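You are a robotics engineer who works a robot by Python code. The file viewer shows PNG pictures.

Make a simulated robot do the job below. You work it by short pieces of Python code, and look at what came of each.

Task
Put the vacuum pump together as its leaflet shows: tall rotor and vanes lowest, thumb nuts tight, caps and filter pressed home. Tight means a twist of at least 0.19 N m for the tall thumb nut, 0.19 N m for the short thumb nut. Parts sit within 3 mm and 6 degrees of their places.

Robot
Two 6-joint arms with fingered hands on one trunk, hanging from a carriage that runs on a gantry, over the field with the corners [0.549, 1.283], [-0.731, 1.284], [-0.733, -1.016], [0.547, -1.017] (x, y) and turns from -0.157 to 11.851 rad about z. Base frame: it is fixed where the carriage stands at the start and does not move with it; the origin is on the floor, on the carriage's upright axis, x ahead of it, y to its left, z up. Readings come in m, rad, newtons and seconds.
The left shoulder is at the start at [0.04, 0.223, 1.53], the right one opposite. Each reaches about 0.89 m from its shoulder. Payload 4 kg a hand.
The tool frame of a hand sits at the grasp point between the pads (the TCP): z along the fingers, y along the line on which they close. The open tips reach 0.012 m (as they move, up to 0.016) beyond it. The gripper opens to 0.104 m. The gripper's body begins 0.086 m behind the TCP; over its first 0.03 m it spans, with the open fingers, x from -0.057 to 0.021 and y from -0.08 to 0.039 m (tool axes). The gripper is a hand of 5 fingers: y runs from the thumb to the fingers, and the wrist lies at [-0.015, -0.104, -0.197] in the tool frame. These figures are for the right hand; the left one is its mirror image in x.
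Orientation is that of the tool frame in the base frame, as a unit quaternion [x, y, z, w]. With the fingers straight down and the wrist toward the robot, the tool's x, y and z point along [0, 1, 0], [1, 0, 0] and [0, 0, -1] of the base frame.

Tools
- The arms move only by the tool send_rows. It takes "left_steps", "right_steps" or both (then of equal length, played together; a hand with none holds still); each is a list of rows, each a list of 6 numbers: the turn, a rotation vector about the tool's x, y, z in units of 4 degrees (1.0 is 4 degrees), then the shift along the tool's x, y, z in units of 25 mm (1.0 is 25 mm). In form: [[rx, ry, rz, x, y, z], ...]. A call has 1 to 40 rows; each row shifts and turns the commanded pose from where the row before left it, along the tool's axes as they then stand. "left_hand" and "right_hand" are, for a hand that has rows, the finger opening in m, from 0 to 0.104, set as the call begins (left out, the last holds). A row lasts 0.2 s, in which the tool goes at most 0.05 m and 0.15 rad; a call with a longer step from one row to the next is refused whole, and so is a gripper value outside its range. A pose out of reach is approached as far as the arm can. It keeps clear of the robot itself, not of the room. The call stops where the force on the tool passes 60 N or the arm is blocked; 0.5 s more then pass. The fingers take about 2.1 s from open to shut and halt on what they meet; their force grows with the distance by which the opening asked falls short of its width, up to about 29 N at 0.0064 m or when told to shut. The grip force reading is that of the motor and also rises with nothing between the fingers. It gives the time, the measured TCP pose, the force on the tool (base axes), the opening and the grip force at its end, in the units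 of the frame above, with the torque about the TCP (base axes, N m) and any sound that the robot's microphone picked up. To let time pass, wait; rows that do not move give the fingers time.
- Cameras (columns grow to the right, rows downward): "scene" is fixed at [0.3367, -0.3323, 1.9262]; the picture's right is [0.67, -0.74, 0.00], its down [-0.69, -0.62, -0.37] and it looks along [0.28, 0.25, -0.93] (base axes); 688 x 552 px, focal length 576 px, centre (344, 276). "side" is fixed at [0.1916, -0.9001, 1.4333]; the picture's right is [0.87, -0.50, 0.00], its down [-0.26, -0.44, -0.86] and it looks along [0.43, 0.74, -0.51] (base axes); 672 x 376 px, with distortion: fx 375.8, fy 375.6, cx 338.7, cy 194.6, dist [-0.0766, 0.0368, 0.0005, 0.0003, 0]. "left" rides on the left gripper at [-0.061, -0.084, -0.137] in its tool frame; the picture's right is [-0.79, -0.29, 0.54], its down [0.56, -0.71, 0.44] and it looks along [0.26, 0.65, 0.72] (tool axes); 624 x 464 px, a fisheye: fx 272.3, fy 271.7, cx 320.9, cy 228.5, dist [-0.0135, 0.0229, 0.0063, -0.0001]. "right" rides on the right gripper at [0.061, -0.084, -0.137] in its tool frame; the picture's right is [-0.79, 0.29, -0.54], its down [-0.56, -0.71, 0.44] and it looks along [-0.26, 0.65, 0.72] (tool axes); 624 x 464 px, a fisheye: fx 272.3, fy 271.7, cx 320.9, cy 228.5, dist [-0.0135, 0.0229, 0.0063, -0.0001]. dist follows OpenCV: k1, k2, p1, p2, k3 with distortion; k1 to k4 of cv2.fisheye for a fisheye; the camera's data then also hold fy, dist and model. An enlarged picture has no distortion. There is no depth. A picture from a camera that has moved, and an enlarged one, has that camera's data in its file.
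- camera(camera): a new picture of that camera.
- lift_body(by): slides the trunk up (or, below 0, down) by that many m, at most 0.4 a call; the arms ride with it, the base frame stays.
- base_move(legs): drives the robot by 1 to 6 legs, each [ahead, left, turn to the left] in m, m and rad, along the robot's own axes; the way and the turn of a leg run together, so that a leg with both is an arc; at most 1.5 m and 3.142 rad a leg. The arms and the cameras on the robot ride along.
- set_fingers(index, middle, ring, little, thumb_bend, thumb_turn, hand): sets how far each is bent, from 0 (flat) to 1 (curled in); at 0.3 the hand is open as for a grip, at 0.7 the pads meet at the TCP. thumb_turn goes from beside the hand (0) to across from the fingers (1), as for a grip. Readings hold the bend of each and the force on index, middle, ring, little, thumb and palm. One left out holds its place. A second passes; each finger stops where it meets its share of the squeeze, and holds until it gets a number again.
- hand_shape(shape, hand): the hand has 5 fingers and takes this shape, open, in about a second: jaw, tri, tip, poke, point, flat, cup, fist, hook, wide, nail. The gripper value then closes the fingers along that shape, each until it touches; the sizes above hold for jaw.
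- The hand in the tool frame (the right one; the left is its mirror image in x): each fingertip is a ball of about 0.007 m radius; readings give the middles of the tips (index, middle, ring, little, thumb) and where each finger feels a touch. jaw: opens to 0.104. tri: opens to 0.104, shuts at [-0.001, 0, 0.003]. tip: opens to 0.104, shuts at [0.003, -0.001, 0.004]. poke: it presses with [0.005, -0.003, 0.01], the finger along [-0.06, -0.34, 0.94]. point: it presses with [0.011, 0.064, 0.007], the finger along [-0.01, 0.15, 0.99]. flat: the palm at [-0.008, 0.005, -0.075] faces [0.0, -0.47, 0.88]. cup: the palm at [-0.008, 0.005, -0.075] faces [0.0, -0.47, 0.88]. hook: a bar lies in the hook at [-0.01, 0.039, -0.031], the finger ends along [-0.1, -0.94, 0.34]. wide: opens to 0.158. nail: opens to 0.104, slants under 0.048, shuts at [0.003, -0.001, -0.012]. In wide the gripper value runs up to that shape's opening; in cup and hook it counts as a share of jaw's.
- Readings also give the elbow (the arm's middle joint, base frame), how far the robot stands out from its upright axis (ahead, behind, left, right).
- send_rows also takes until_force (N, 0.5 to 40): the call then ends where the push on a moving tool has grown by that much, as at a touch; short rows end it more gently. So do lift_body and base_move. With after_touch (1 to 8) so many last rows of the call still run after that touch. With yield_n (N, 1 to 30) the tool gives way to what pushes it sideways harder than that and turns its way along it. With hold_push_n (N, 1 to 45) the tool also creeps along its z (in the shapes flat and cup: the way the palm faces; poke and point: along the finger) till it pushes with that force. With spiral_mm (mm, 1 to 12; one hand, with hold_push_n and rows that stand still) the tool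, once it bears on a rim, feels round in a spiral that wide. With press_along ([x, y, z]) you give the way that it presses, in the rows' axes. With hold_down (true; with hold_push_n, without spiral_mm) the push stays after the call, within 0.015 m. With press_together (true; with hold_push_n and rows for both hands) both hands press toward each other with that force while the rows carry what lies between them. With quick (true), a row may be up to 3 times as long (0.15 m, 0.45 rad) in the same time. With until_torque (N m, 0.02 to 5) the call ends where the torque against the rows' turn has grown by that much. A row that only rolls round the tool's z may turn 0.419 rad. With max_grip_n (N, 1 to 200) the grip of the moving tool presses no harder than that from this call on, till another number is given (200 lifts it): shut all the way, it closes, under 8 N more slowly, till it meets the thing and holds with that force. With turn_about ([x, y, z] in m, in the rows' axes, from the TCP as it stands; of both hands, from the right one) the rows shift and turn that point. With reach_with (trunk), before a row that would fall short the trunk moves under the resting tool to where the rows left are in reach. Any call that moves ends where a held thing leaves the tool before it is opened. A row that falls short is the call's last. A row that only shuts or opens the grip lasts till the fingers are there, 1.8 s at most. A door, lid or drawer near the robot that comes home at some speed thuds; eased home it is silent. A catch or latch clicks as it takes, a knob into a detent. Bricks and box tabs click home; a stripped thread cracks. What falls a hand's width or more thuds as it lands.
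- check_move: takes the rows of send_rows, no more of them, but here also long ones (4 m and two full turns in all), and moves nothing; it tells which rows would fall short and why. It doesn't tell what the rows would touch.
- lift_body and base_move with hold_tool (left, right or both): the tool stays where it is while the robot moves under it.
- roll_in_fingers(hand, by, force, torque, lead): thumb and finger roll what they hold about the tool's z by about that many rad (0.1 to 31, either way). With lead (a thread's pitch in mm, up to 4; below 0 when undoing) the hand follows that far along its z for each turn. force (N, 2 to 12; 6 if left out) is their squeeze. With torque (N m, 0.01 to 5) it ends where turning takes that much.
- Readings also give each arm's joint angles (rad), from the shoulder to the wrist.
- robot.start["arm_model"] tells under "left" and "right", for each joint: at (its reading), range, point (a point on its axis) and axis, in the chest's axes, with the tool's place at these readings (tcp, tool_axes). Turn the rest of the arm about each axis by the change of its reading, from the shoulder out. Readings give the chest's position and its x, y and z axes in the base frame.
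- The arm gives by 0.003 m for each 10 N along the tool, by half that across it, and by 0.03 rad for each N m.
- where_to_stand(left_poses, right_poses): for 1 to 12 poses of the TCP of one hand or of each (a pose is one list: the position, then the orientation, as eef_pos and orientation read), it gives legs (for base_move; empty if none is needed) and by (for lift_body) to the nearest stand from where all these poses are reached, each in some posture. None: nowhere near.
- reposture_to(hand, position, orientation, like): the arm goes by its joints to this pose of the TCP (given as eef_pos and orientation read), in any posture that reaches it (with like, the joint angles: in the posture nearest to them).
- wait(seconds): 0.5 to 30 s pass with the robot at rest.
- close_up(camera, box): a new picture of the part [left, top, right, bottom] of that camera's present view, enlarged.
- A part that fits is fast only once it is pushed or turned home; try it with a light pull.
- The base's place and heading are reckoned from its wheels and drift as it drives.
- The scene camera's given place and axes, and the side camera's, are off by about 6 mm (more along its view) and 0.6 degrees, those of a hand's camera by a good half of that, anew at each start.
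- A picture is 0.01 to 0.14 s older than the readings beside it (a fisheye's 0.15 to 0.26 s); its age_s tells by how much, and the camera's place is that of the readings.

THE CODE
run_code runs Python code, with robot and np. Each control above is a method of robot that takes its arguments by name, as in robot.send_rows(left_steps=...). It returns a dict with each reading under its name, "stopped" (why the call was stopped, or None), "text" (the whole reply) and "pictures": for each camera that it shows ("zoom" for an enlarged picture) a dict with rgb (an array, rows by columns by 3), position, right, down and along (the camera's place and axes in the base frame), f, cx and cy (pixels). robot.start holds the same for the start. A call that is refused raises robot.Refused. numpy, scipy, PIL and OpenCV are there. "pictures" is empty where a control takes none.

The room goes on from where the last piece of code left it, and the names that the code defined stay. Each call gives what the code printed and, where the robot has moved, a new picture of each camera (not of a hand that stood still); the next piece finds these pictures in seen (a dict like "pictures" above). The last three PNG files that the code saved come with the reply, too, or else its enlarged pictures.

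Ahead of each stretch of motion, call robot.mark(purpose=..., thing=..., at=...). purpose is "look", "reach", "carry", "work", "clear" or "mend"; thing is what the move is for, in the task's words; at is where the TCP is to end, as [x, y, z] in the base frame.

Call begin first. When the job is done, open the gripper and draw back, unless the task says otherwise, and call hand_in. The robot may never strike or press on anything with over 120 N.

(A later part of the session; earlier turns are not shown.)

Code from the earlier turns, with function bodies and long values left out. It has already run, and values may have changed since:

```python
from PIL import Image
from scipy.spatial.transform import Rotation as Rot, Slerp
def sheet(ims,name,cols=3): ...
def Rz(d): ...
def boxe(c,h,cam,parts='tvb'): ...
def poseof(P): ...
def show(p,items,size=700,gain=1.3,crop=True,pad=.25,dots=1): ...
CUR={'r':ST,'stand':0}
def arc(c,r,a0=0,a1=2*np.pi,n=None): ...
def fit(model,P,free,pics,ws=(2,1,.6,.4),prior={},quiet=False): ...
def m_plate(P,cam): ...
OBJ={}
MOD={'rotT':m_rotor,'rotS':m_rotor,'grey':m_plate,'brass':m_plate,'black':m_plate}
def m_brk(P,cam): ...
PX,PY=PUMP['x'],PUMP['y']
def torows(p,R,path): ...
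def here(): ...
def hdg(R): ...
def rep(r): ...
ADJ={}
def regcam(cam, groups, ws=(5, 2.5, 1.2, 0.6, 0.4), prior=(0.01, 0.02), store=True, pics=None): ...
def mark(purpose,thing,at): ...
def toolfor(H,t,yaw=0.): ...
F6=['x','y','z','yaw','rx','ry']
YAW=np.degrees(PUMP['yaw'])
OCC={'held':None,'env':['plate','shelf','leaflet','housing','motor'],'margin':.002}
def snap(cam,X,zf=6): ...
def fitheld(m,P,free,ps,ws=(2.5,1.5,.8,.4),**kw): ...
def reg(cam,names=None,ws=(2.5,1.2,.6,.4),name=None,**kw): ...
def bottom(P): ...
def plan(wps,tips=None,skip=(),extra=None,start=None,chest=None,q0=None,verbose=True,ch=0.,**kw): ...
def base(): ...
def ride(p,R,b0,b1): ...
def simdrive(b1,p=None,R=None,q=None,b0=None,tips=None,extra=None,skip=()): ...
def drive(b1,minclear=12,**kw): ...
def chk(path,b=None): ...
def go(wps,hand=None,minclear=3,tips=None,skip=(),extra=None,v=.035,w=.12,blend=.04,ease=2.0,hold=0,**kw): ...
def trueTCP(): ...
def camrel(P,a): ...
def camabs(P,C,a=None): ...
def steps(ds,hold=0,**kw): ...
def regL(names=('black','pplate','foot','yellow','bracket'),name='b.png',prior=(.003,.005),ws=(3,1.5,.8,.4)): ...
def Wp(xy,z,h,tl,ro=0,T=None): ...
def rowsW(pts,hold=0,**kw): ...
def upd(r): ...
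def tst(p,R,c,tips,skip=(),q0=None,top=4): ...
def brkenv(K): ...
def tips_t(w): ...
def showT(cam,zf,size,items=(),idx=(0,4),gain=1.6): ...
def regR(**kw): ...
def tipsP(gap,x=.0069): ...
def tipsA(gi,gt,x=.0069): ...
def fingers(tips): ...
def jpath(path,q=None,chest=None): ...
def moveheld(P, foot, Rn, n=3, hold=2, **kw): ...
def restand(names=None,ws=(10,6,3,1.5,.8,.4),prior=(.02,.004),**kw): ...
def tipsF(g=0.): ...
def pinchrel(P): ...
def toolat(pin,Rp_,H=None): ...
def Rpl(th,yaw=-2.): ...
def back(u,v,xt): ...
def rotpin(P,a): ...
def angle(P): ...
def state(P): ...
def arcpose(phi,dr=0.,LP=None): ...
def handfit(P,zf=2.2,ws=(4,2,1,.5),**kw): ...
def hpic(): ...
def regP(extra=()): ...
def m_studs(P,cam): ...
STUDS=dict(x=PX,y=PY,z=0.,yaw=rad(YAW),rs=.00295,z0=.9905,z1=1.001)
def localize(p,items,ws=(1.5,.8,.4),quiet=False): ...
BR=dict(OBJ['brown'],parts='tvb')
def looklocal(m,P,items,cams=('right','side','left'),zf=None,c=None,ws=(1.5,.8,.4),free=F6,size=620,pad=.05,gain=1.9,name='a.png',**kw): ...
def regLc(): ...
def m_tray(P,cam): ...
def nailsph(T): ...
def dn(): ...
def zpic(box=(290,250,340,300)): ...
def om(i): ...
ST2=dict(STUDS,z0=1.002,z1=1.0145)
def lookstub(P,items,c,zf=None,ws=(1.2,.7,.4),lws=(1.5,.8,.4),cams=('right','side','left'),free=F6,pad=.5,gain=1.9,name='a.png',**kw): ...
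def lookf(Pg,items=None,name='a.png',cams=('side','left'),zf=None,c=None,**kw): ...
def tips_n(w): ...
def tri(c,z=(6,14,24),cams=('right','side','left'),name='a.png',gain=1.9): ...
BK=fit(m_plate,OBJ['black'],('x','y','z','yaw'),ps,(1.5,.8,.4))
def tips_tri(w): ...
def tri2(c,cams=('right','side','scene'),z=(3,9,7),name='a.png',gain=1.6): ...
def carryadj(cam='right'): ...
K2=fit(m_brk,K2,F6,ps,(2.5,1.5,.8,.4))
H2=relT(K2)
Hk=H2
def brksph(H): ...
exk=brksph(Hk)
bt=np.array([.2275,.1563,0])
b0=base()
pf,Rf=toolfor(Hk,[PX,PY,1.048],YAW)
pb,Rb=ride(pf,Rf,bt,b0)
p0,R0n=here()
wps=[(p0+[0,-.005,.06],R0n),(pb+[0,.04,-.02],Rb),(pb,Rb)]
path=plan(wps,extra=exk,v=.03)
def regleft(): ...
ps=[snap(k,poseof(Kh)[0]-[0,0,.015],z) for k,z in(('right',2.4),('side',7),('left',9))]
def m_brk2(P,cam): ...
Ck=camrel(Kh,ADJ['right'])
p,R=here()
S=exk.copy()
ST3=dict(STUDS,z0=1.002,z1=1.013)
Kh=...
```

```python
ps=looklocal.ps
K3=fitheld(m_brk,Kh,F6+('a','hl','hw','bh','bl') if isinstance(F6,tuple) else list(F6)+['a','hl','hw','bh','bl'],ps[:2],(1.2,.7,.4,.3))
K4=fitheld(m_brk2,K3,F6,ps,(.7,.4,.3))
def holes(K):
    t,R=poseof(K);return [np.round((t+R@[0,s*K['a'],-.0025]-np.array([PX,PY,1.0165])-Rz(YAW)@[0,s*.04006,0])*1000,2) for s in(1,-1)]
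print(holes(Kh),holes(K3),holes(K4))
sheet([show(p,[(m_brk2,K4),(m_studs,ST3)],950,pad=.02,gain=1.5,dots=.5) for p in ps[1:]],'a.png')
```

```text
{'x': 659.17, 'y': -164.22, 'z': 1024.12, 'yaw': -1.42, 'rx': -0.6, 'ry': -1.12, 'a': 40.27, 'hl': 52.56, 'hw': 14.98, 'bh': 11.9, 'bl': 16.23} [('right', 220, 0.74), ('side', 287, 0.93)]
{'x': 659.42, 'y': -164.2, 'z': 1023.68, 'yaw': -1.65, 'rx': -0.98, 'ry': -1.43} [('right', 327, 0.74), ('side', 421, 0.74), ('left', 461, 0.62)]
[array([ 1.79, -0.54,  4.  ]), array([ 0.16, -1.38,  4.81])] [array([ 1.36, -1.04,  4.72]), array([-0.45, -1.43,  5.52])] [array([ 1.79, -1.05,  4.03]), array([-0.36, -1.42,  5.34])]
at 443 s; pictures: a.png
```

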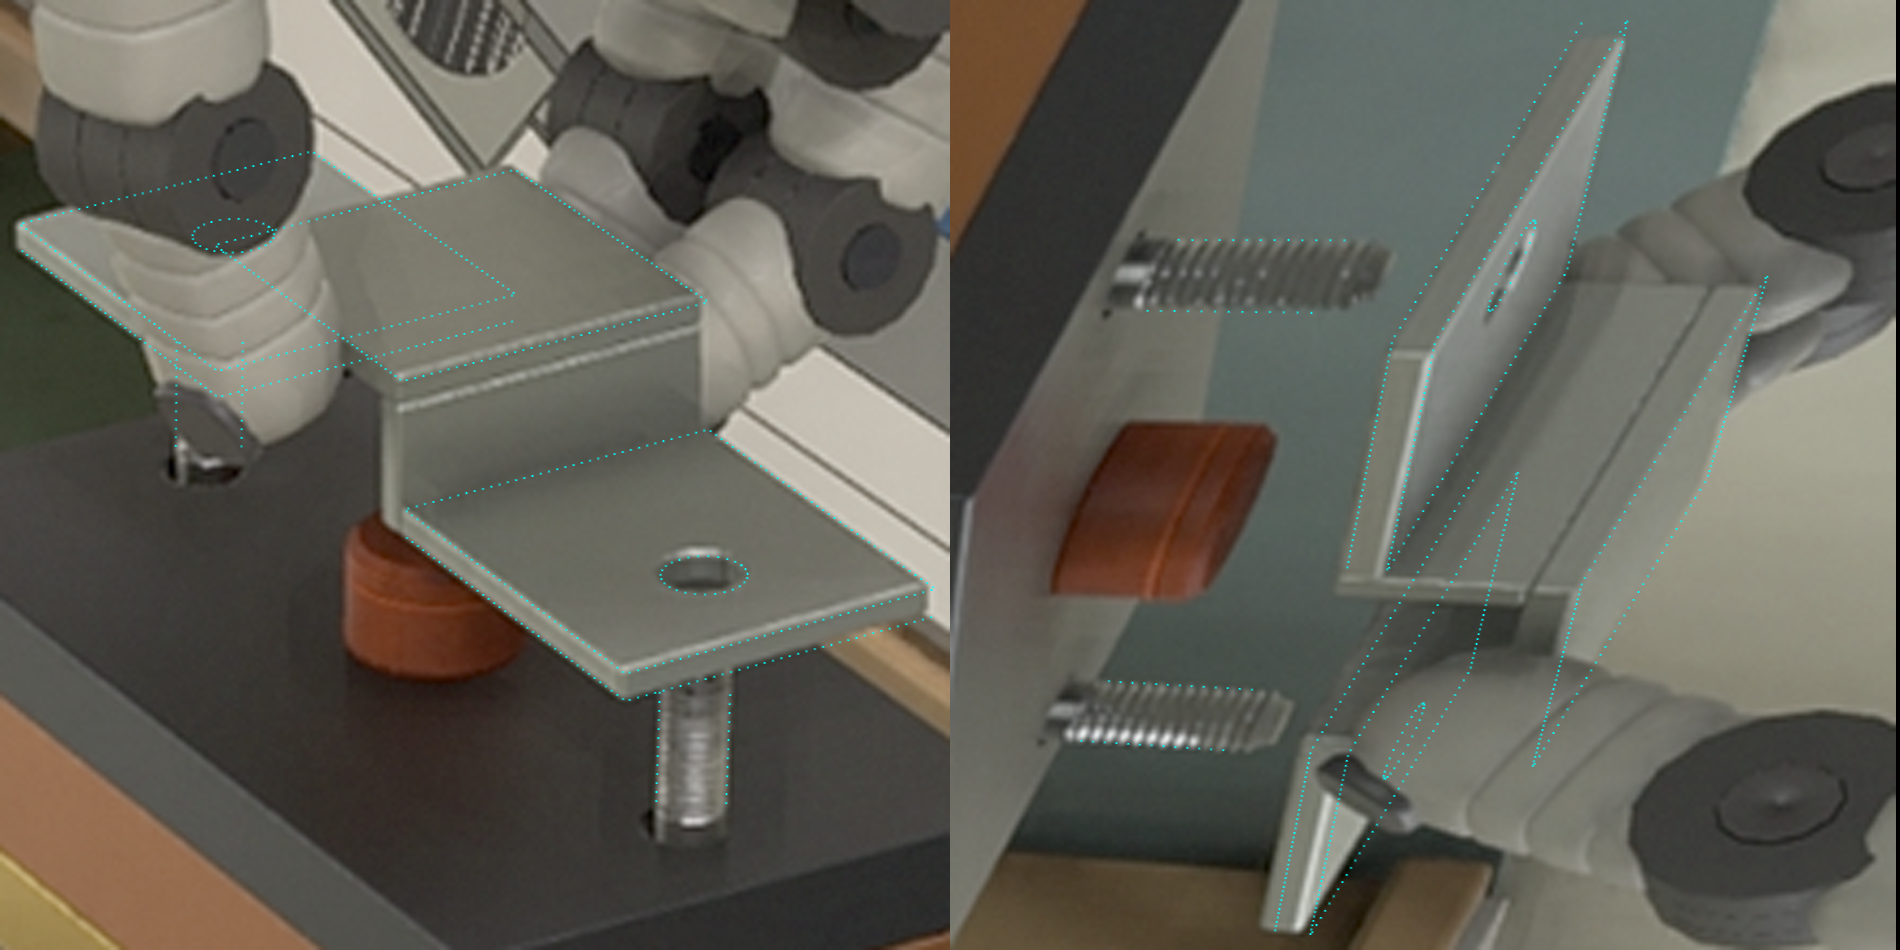

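```python
Ke=dict(K4,x=PX+.0004,y=PY-.00115,z=1.0237,yaw=np.radians(YAW-1.05),rx=np.radians(-.7),ry=np.radians(-1.0))
t,R=poseof(Ke);D=Rz(YAW)@R.T;p0,R0n=here();b=bottom(Ke);R1=D@R0n;p1=np.array([PX,PY,1.0185])+D@(p0-b)
sl=Slerp([0,1],Rot.from_matrix([R0n,R1]))
pts=[(p0+(p1-p0)*np.array([.7,.7,.4]),sl(.7).as_matrix()),(p1,R1)]+[(p1-[0,0,z/1000],R1) for z in (1.2,2.6,4.2,6.5,9.5,12.5,14.5,16,17.2,18.4)]
r=upd(robot.send_rows(right_steps=torows(p0,R0n,pts)+[[0.]*6],until_force=4));rep(r);print((here()[0]-p0)*1000,(p1-p0)*1000)
tri([.6589,-.1626,1.008],z=(2.6,7,10),gain=1.6)
```

```text
t 446.1 stop:None W [ 0.6569 -0.1599  1.016 ] [ 3.02 -7.9  -1.17] F [-0.8, 0.0, 2.8] M [0.03, -0.07, -0.01] w 0.0252 ff [15.1, 9.0, 0.0, 0.1, 11.4, 0.0]
  > right joints allow a turn about the tool's z of: [1.745, -1.571]
  > stops so far: 2
[ -0.8002   1.2999 -18.2   ] [-0.2681  0.9975 -2.6407]
at 446 s; pictures: scene, right, side, a.png
```

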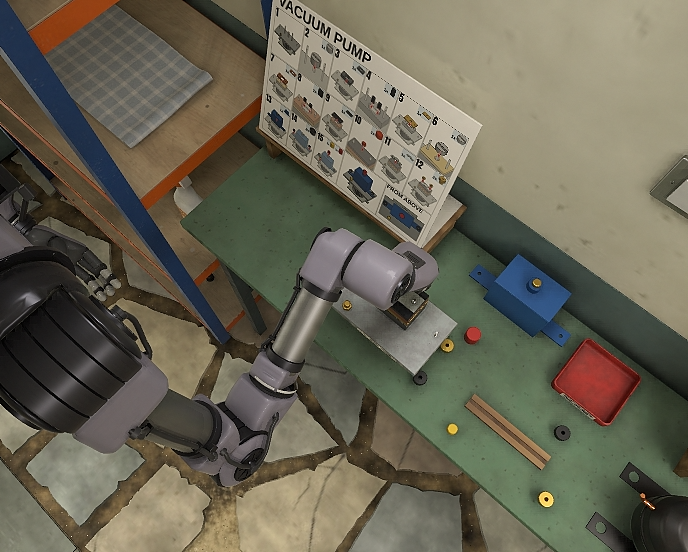

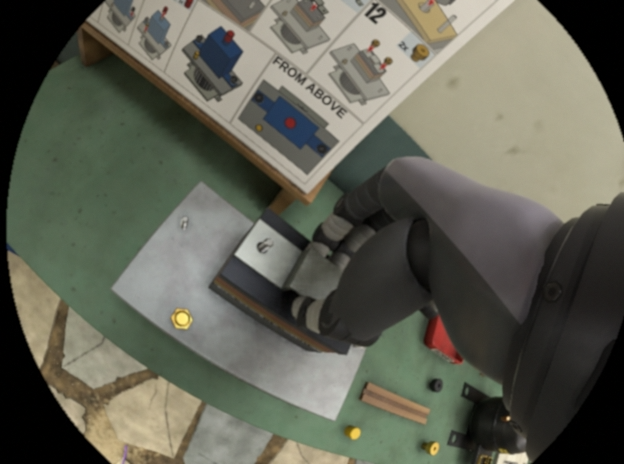

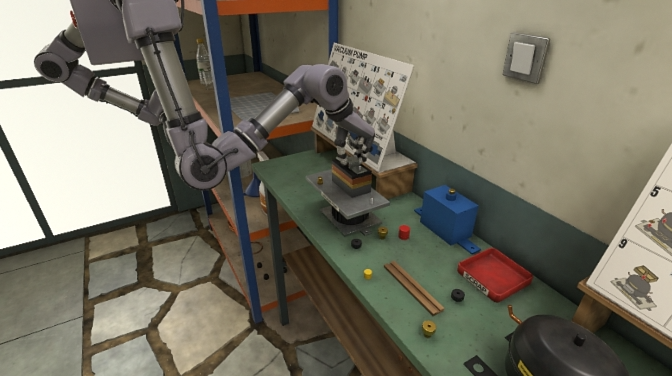

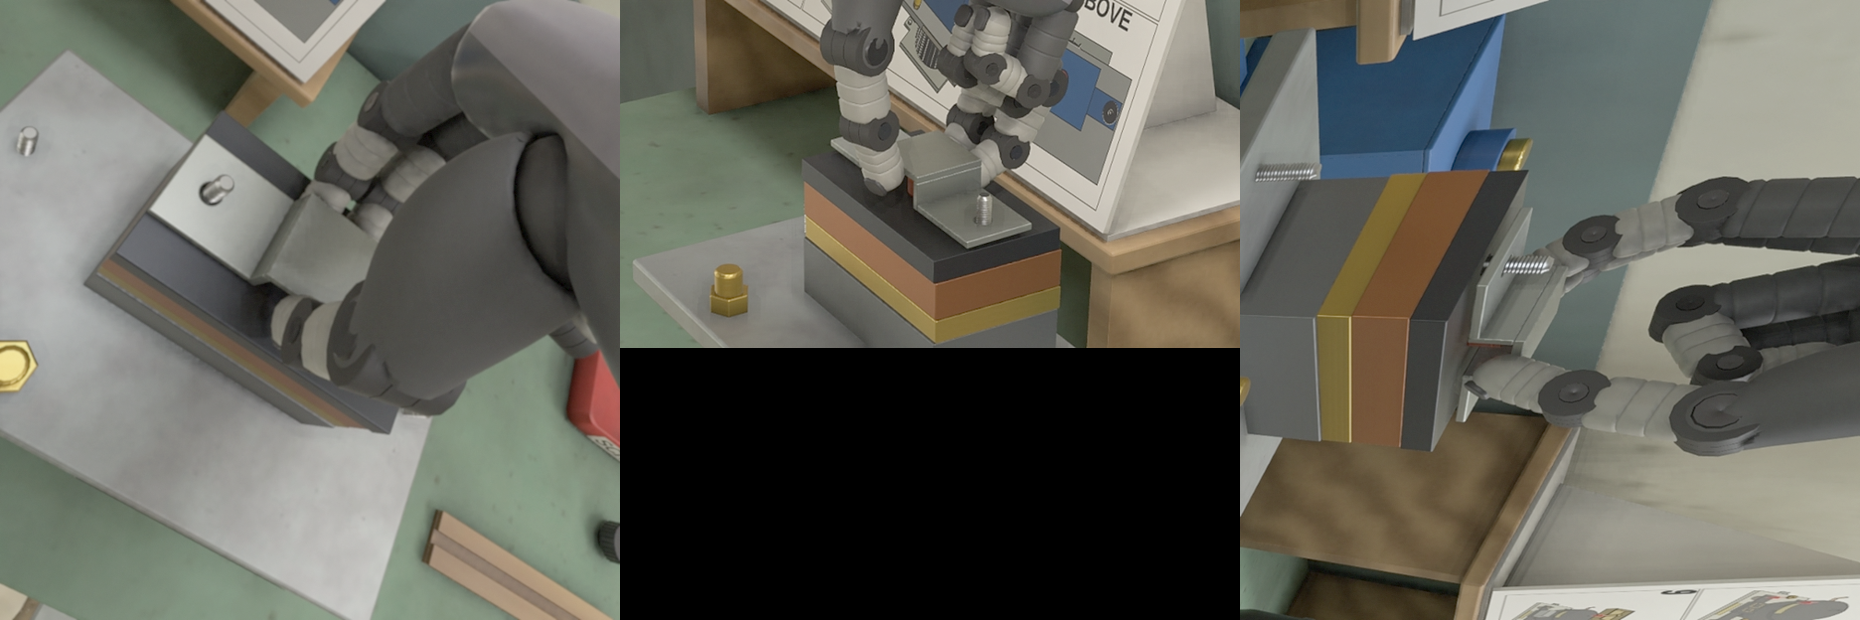

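```python
mark('clear','steel bracket',here()[0]+[0,0,.04])
r=steps([[0,0,1.5],[0,0,1.5],[0,0,1.5],[0,0,1.5]],right_hand=.048,max_grip_n=200)
tri([.6589,-.1626,1.005],z=(2.6,8,13),gain=1.6)
```

```text
t 447.5 stop:None W [ 0.6576 -0.1599  1.0172] [ 3.01 -7.82 -1.26] F [0.3, -0.5, 2.8] M [-0.02, -0.11, 0.0] w 0.0515 ff [0.0, 2.6, 0.0, 0.1, 0.1, 0.0]
  > right joints allow a turn about the tool's z of: [1.745, -1.571]
  > stops so far: 2
  tip [ 0.6953 -0.1488  1.0082] [None, array([ 0.6862, -0.1651,  1.0021]), None, None, None]
at 448 s; pictures: scene, right, side, a.png
```

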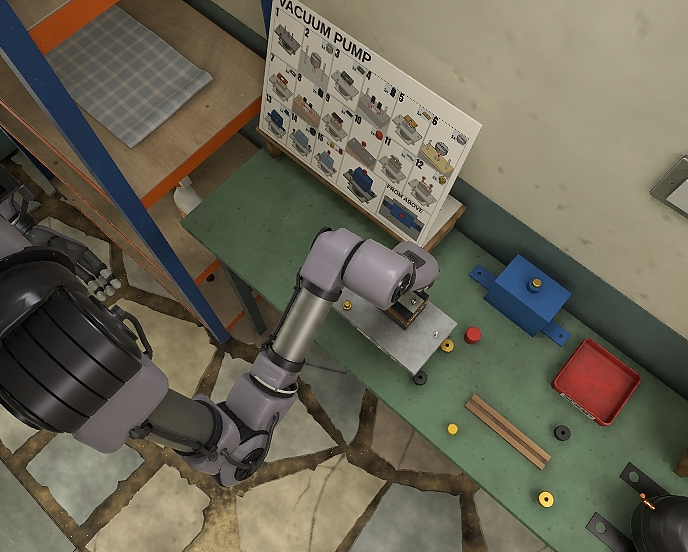

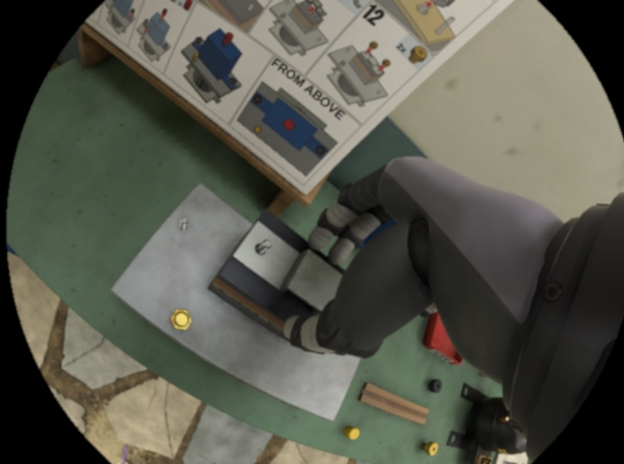

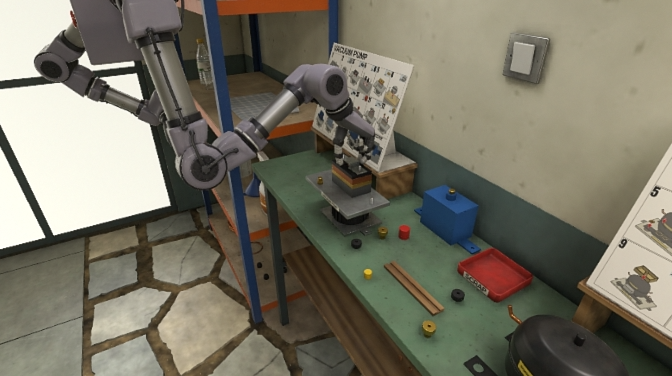

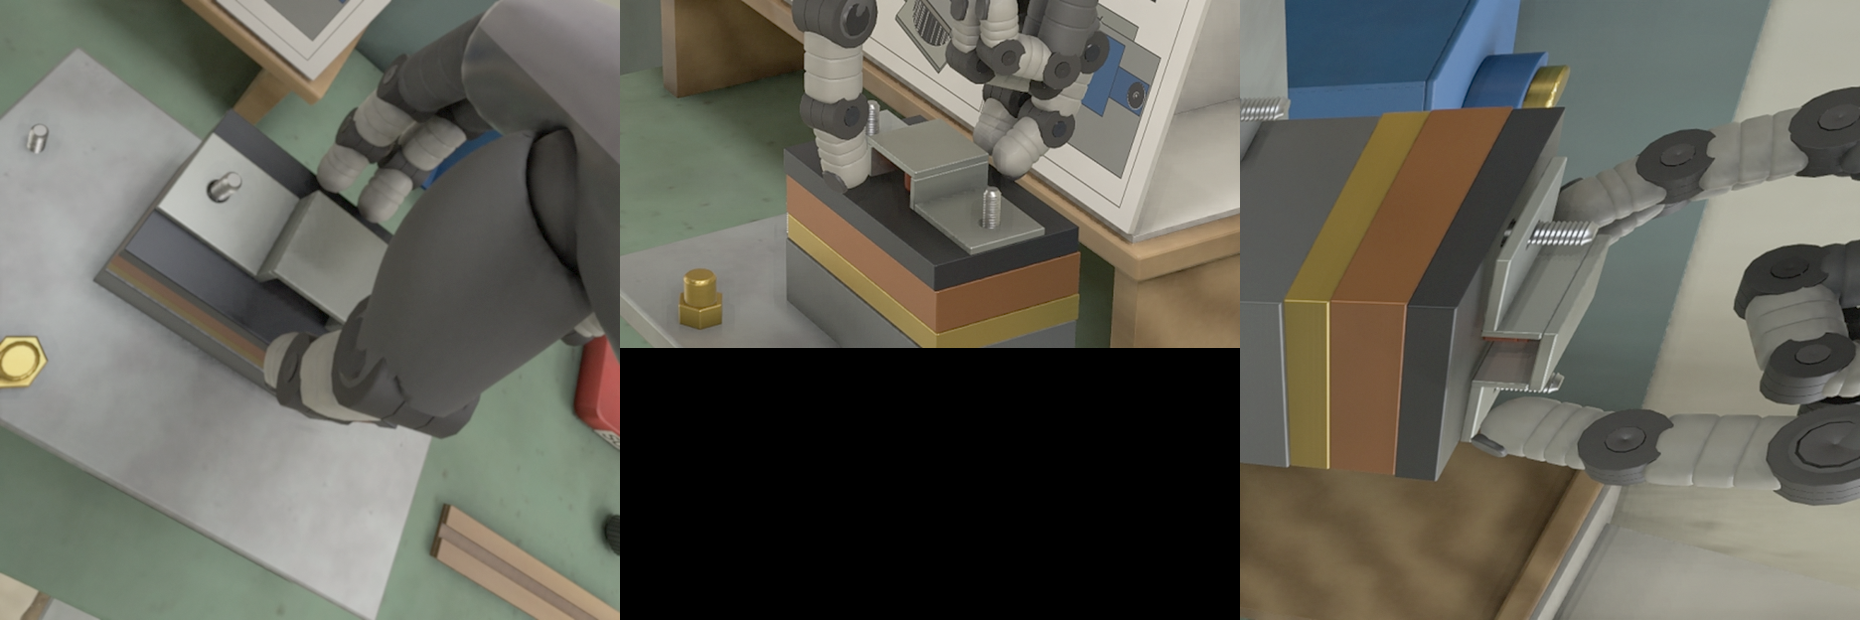

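```python
OCC['held']=None
reg('right',['pplate','black','yellow','blackN2','brassN2']);regleft()
Kb=dict(K4,x=PX,y=PY,z=1.0036,yaw=0.,rx=np.radians(1.2),ry=0.)
Kb=looklocal(m_brk2,Kb,[(m_plate,dict(BK,parts='vb',rh=1e-4)),(m_plate,dict(BR,parts='vb',rh=1e-4,rb=0))],zf={'side':7},ws=(1.5,1.0,.6,.4),gain=1.6,name='b.png')
t,R=poseof(Kb);print([np.round((t+R@[0,s*Kb['a'],-.0025]-np.array([PX,PY,1.0])-Rz(YAW)@[0,s*.04006,0])*1000,2) for s in(1,-1)])
ims=[]
for k,z,cc in(('right',9,[PX,PY+.04,1.005]),('left',30,[PX,PY+.04,1.005]),('side',22,[PX,PY-.04,1.005]),('scene',22,[PX,PY-.04,1.005])):
    p=snap(k,np.array(cc),z);ims.append(Image.fromarray((255*(p['rgb']/255.)**(1/1.5)).astype(np.uint8)))
sheet(ims,'a.png',2)
```

```text
['pplate', 'black', 'yellow', 'blackN2', 'brassN2']
right reg [-2.15 -0.92  1.35] [ 0.17 -0.05  0.03] [(110, 0.69), (167, 0.65), (126, 0.98), (158, 0.72), (152, 0.71)]
left reg [-0.88 -4.29  1.44] [ 0.09  0.13 -0.18] [(293, 0.66), (224, 0.74), (154, 0.99), (0, 0)]
right local shift mm [ 0.53 -0.53] 159 0.84
side local shift mm [-0.31  0.27] 220 1.0
left local shift mm [ 1.2  -0.53] 238 0.69
{'x': 658.58, 'y': -162.01, 'z': 1003.92, 'yaw': -0.18, 'rx': 1.26, 'ry': -0.24} [('right', 362, 0.58), ('side', 428, 0.8), ('left', 615, 0.68)]
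[array([-0.14,  1.25,  2.3 ]), array([-0.21,  0.86,  0.53])]
at 448 s; pictures: b.png, a.png
```

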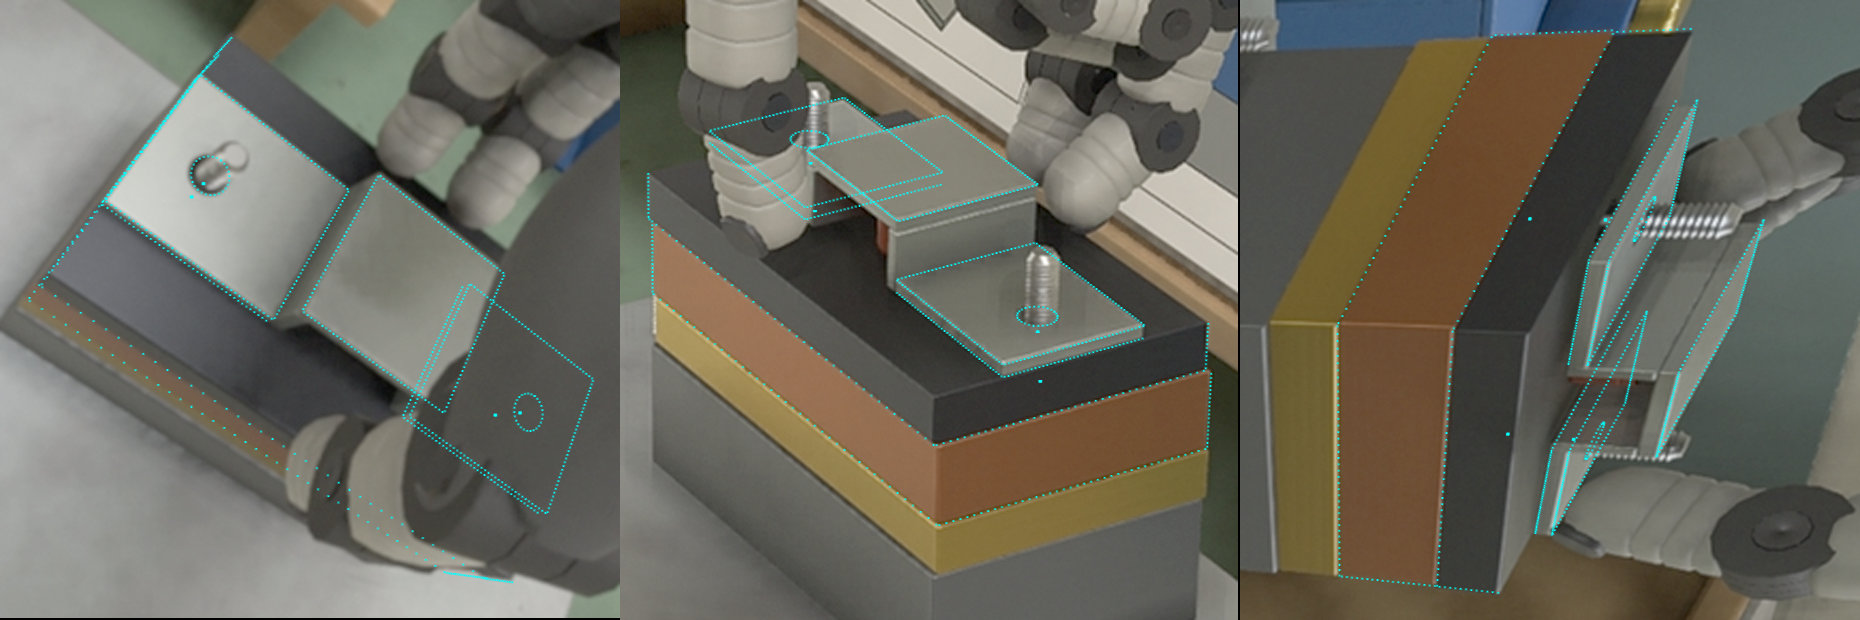

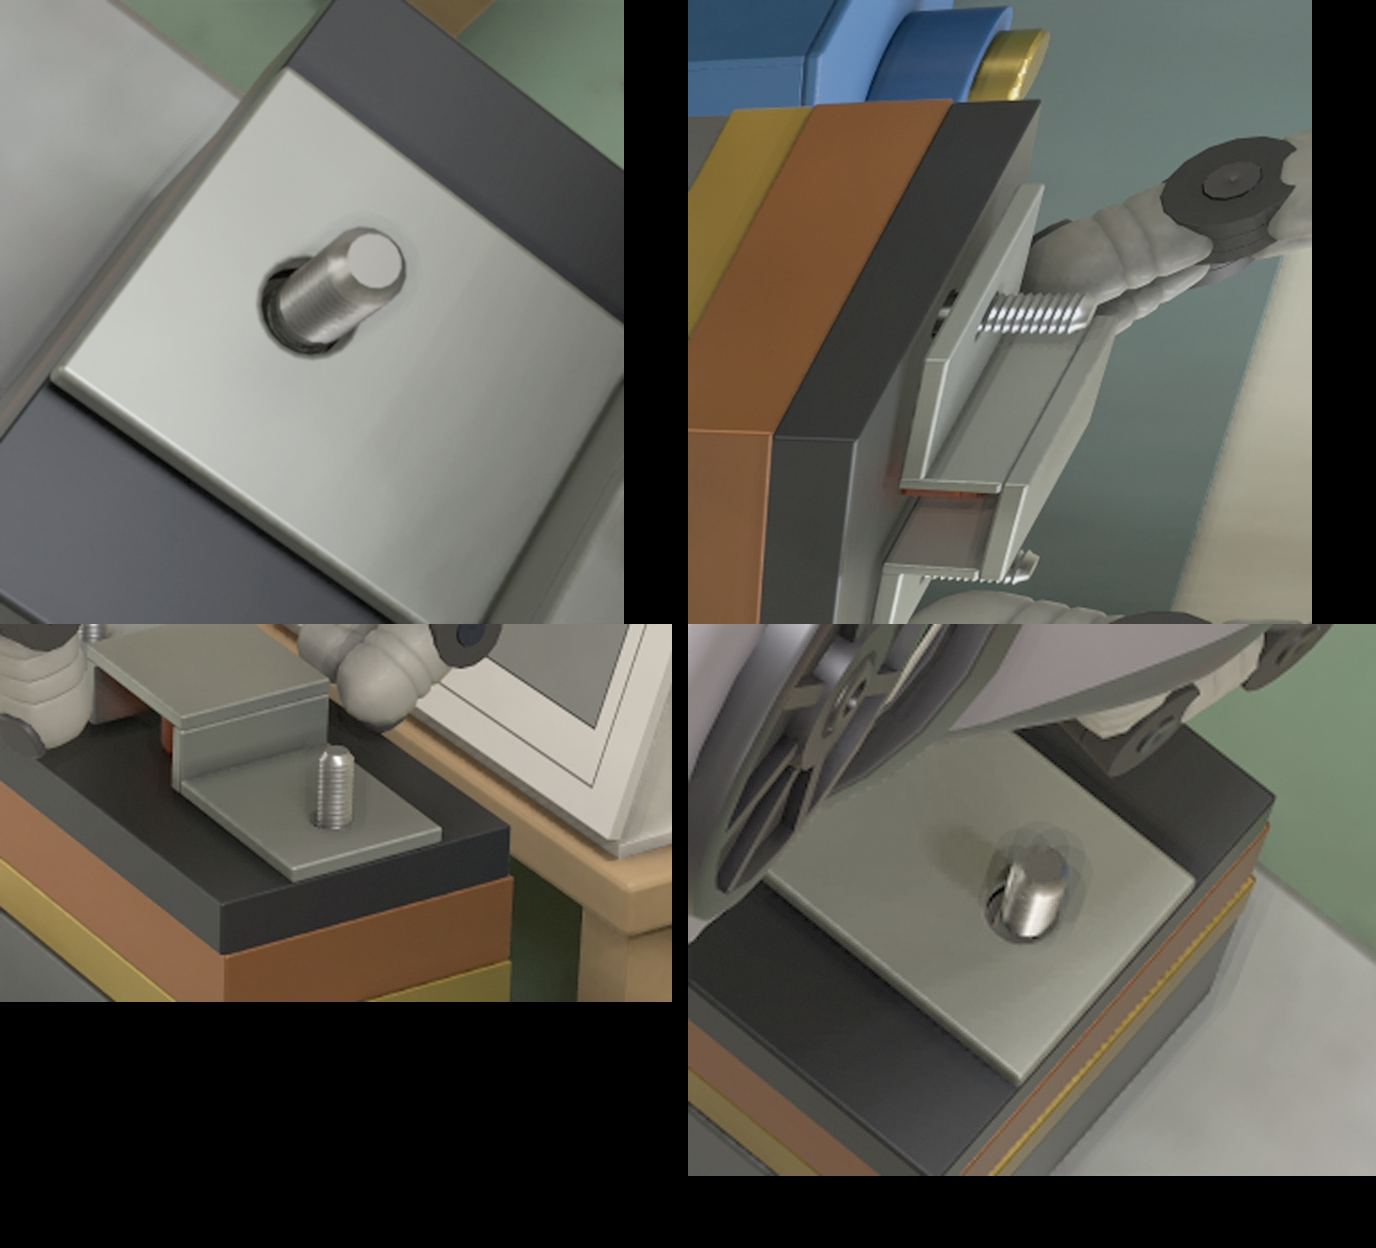

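```python
pt,Rt=trueTCP();TT=np.array(CUR['r']['right_fingertips'])@Rt.T+pt;m=(TT[0]+TT[1])/2;print(TT[[0,1,4]])
d=(np.array([PX+.001,-.1605,1.0163+.0075])-m)*1000;print(d)
mark('mend','steel bracket',here()[0]+d/1000)
pts=[[0,0,3],[-1,0,11],[-5,d[1]*.3,d[2]+3.5],[d[0]*.55,d[1]*.7,d[2]+5],[d[0]*.9,d[1],d[2]+4],[d[0],d[1],d[2]+1.5]]
r=steps(pts)
r=steps([[0,0,-z] for z in (1,2,3,4,5)],until_force=2.5)
tri([.6589,-.1626,1.008],z=(2.6,8,13),gain=1.6)
```

```text
[[ 0.6938 -0.1493  1.0092]
 [ 0.6878 -0.1686  1.0111]
 [ 0.6246 -0.1623  1.0197]]
[-31.0464  -1.5618  13.662 ]
t 449.2 stop:None W [ 0.6332 -0.1596  1.0339] [ 2.77 -6.53 -1.47] F [15.2, -0.4, 5.7] M [-0.01, -0.49, -0.14] w 0.0578 ff [6.8, 9.9, 0.0, 0.0, 0.0, 0.1]
  > right joints allow a turn about the tool's z of: [1.745, -1.571]
  > stops so far: 2
  tip [ 0.6711 -0.1486  1.0257] [array([ 0.6721, -0.1449,  1.018 ]), array([ 0.6723, -0.1647,  1.018 ]), None, None, None]
t 450.1 stop:stopped in row 1 (right hand): the force on the tool changed by as much as was asked; the commanded pose now lies on the row's line, as far along as the tool got W [ 0.6388 -0.1596  1.0408] [ 2.8  -4.81 -1.26] F [17.8, 0.3, 4.8] M [0.05, -0.39, -0.05] w 0.0476 ff [9.2, 10.0, 0.1, 0.1, 0.0, 0.0]
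  > right joints allow a turn about the tool's z of: [1.745, -1.571]
  > stops so far: 2
  > stopped in row 1 (right hand): the force on the tool changed by as much as was asked; the commanded pose now lies on the row's line, as far along as the tool got
  tip [ 0.6677 -0.1503  1.0341] [array([ 0.6678, -0.1464,  1.027 ]), array([ 0.6677, -0.1644,  1.0265]), None, None, None]
at 450 s; pictures: scene, right, left, side, a.png
```

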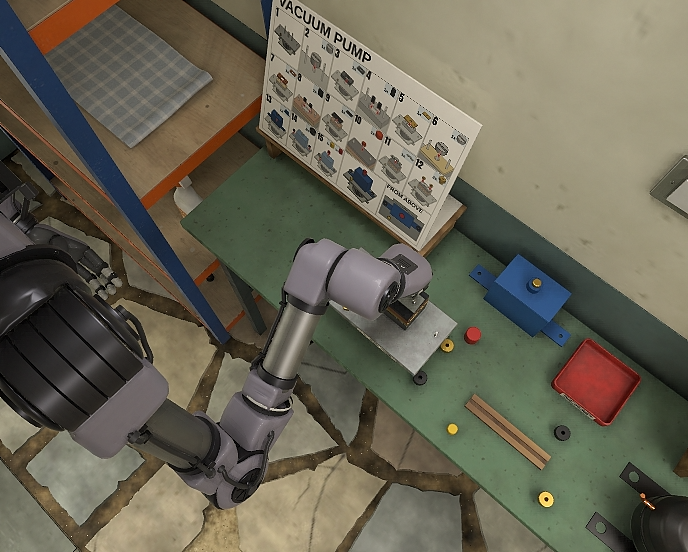

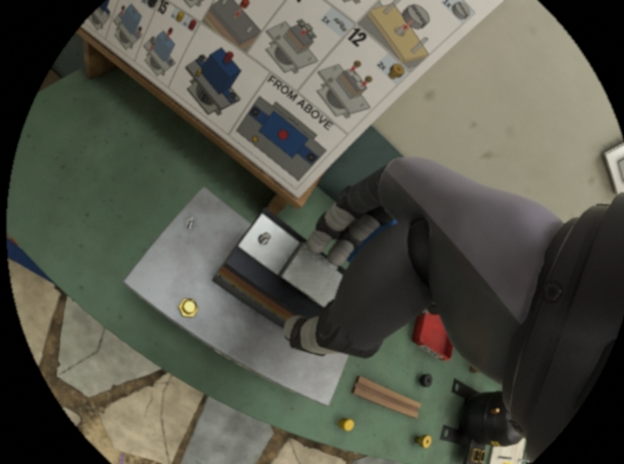

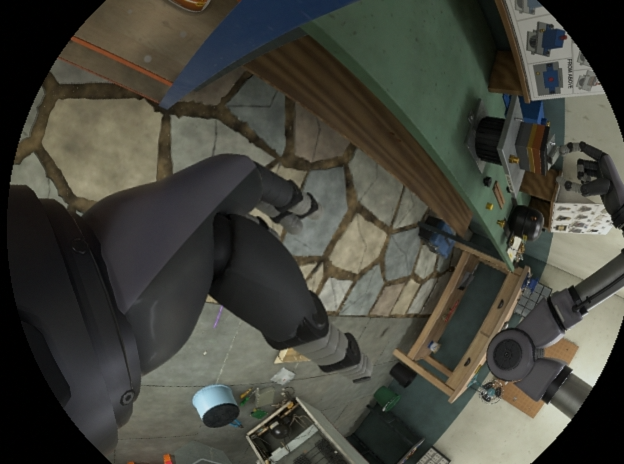

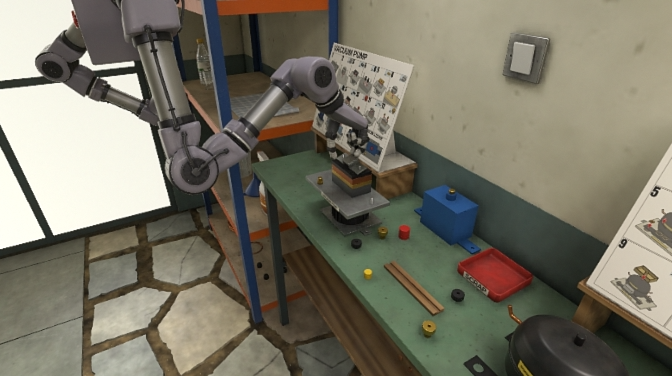

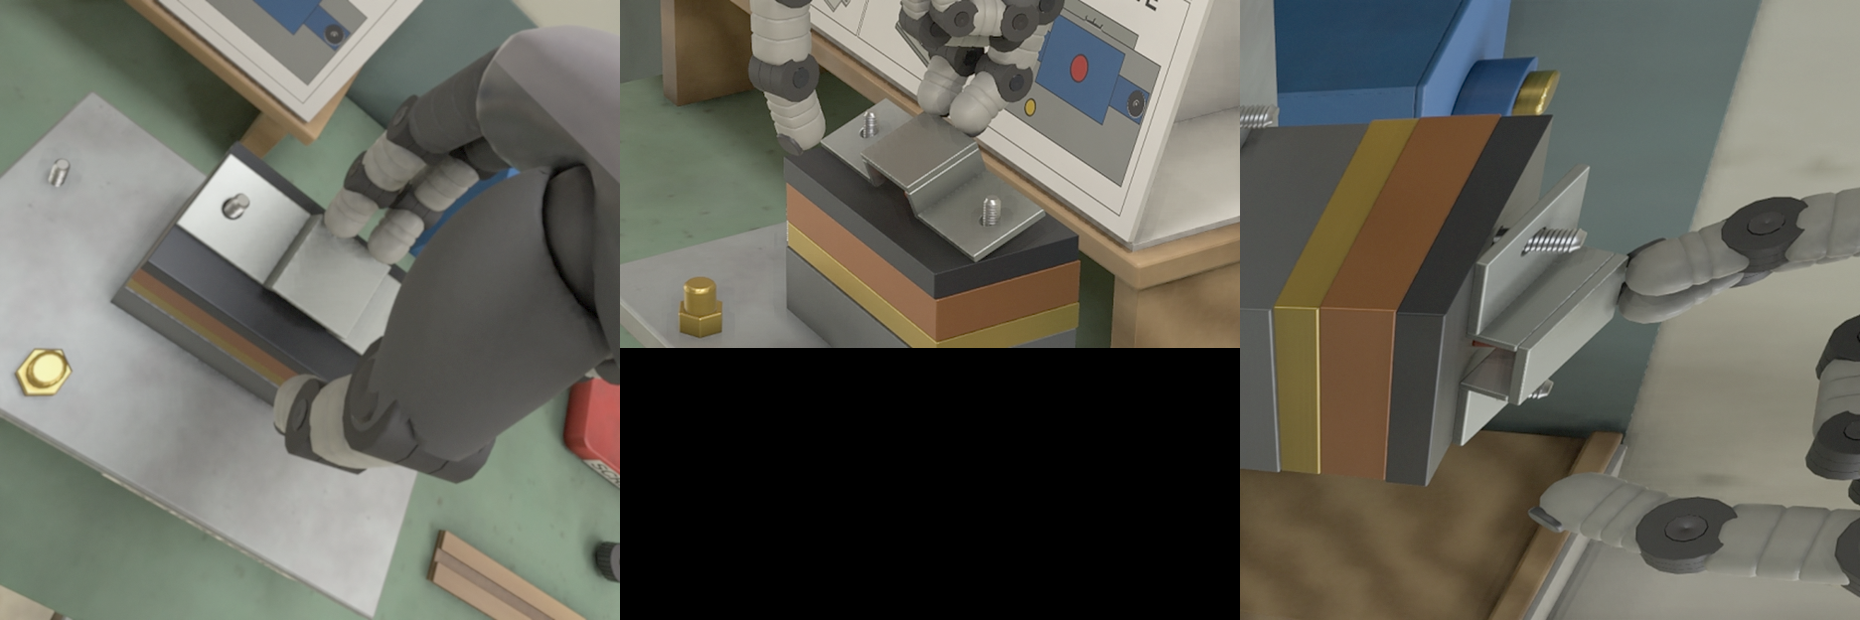

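```python
mark('mend','steel bracket',here()[0]+[.012,0,0])
r=steps([[4,0,0],[9,0,0],[14,0,0],[19,0,1],[22,0,3]],hold=1)
tri([.6589,-.1626,1.008],z=(2.6,8,13),gain=1.6)
```

```text
t 451.6 stop:None W [ 0.6532 -0.1615  1.0377] [ 2.78 -6.36 -1.31] F [0.0, 0.5, 0.2] M [-0.02, -0.04, -0.02] w 0.0464 ff [0.1, 0.0, 0.0, 0.0, 0.0, 0.0]
  > right joints allow a turn about the tool's z of: [1.745, -1.571]
  > stops so far: 2
  tip [ 0.6822 -0.1525  1.0301] None
at 452 s; pictures: scene, right, left, side, a.png
```

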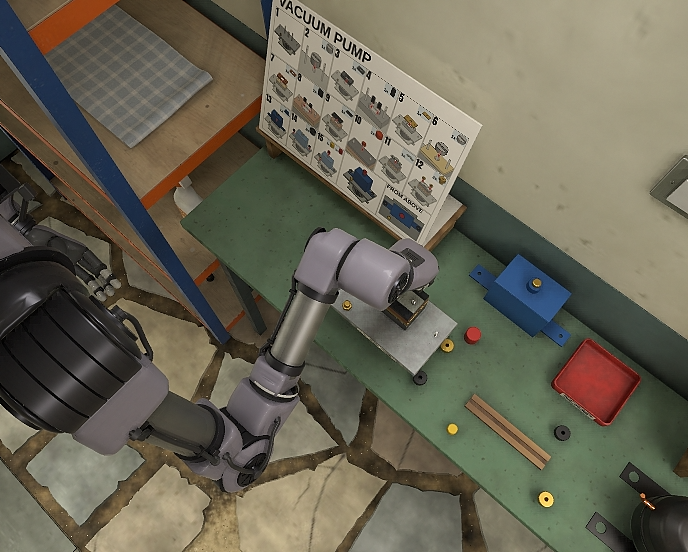

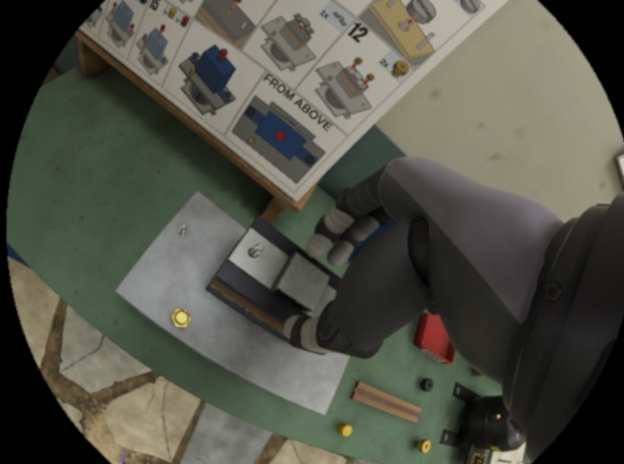

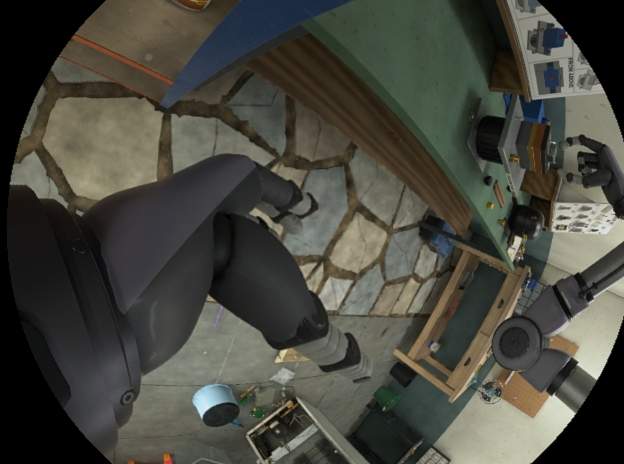

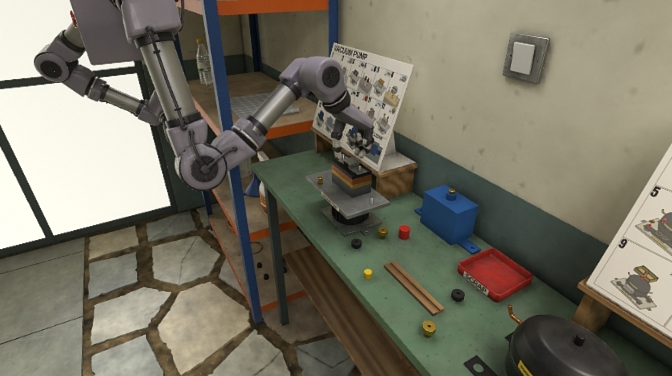

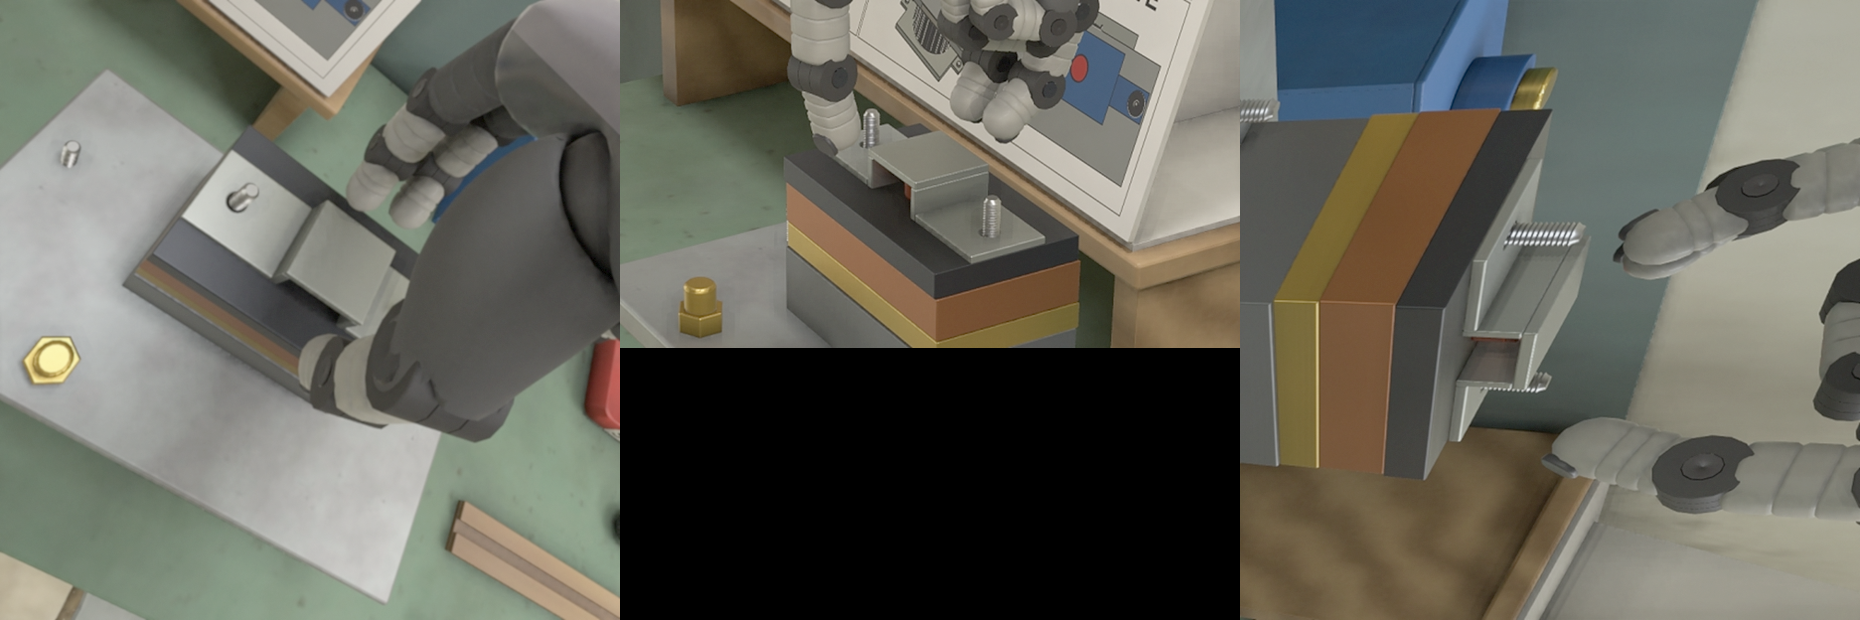

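```python
OCC['held']=None
reg('right',['pplate','black','yellow','blackN2','brassN2']);regleft()
Kb=dict(K4,x=PX,y=PY,z=1.0026,yaw=0.,rx=0.,ry=0.)
Kb=looklocal(m_brk2,Kb,[(m_plate,dict(BK,parts='vb',rh=1e-4)),(m_plate,dict(BR,parts='vb',rh=1e-4,rb=0))],zf={'side':7},ws=(1.5,1.0,.6,.4),gain=1.6,name='b.png')
t,R=poseof(Kb);print([np.round((t+R@[0,s*Kb['a'],-.0025]-np.array([PX,PY,1.0])-Rz(YAW)@[0,s*.04006,0])*1000,2) for s in(1,-1)])
ims=[]
for k,z,cc in(('right',9,[PX,PY+.04,1.005]),('left',30,[PX,PY+.04,1.005]),('side',22,[PX,PY+.04,1.005]),('side',22,[PX,PY-.04,1.005])):
    p=snap(k,np.array(cc),z);ims.append(Image.fromarray((255*(p['rgb']/255.)**(1/1.5)).astype(np.uint8)))
sheet(ims,'a.png',2)
```

```text
['pplate', 'black', 'yellow', 'blackN2', 'brassN2']
right reg [-1.14 -0.81  1.07] [ 0.06 -0.03  0.07] [(112, 0.73), (187, 0.7), (126, 0.98), (156, 0.75), (152, 0.7)]
left reg [ 0.2  -3.01  1.04] [ 0.07  0.12 -0.12] [(281, 0.61), (225, 0.71), (153, 0.99), (0, 0)]
right local shift mm [ 0.49 -0.45] 167 0.8
side local shift mm [-0.31  0.28] 235 0.95
left local shift mm [ 0.87 -0.41] 232 0.69
{'x': 658.69, 'y': -162.14, 'z': 1002.75, 'yaw': -0.16, 'rx': 0.03, 'ry': 0.0} [('right', 439, 0.63), ('side', 534, 0.73), ('left', 604, 0.74)]
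[array([-0.05,  1.08,  0.27]), array([-0.1 ,  0.67,  0.23])]
at 452 s; pictures: b.png, a.png
```

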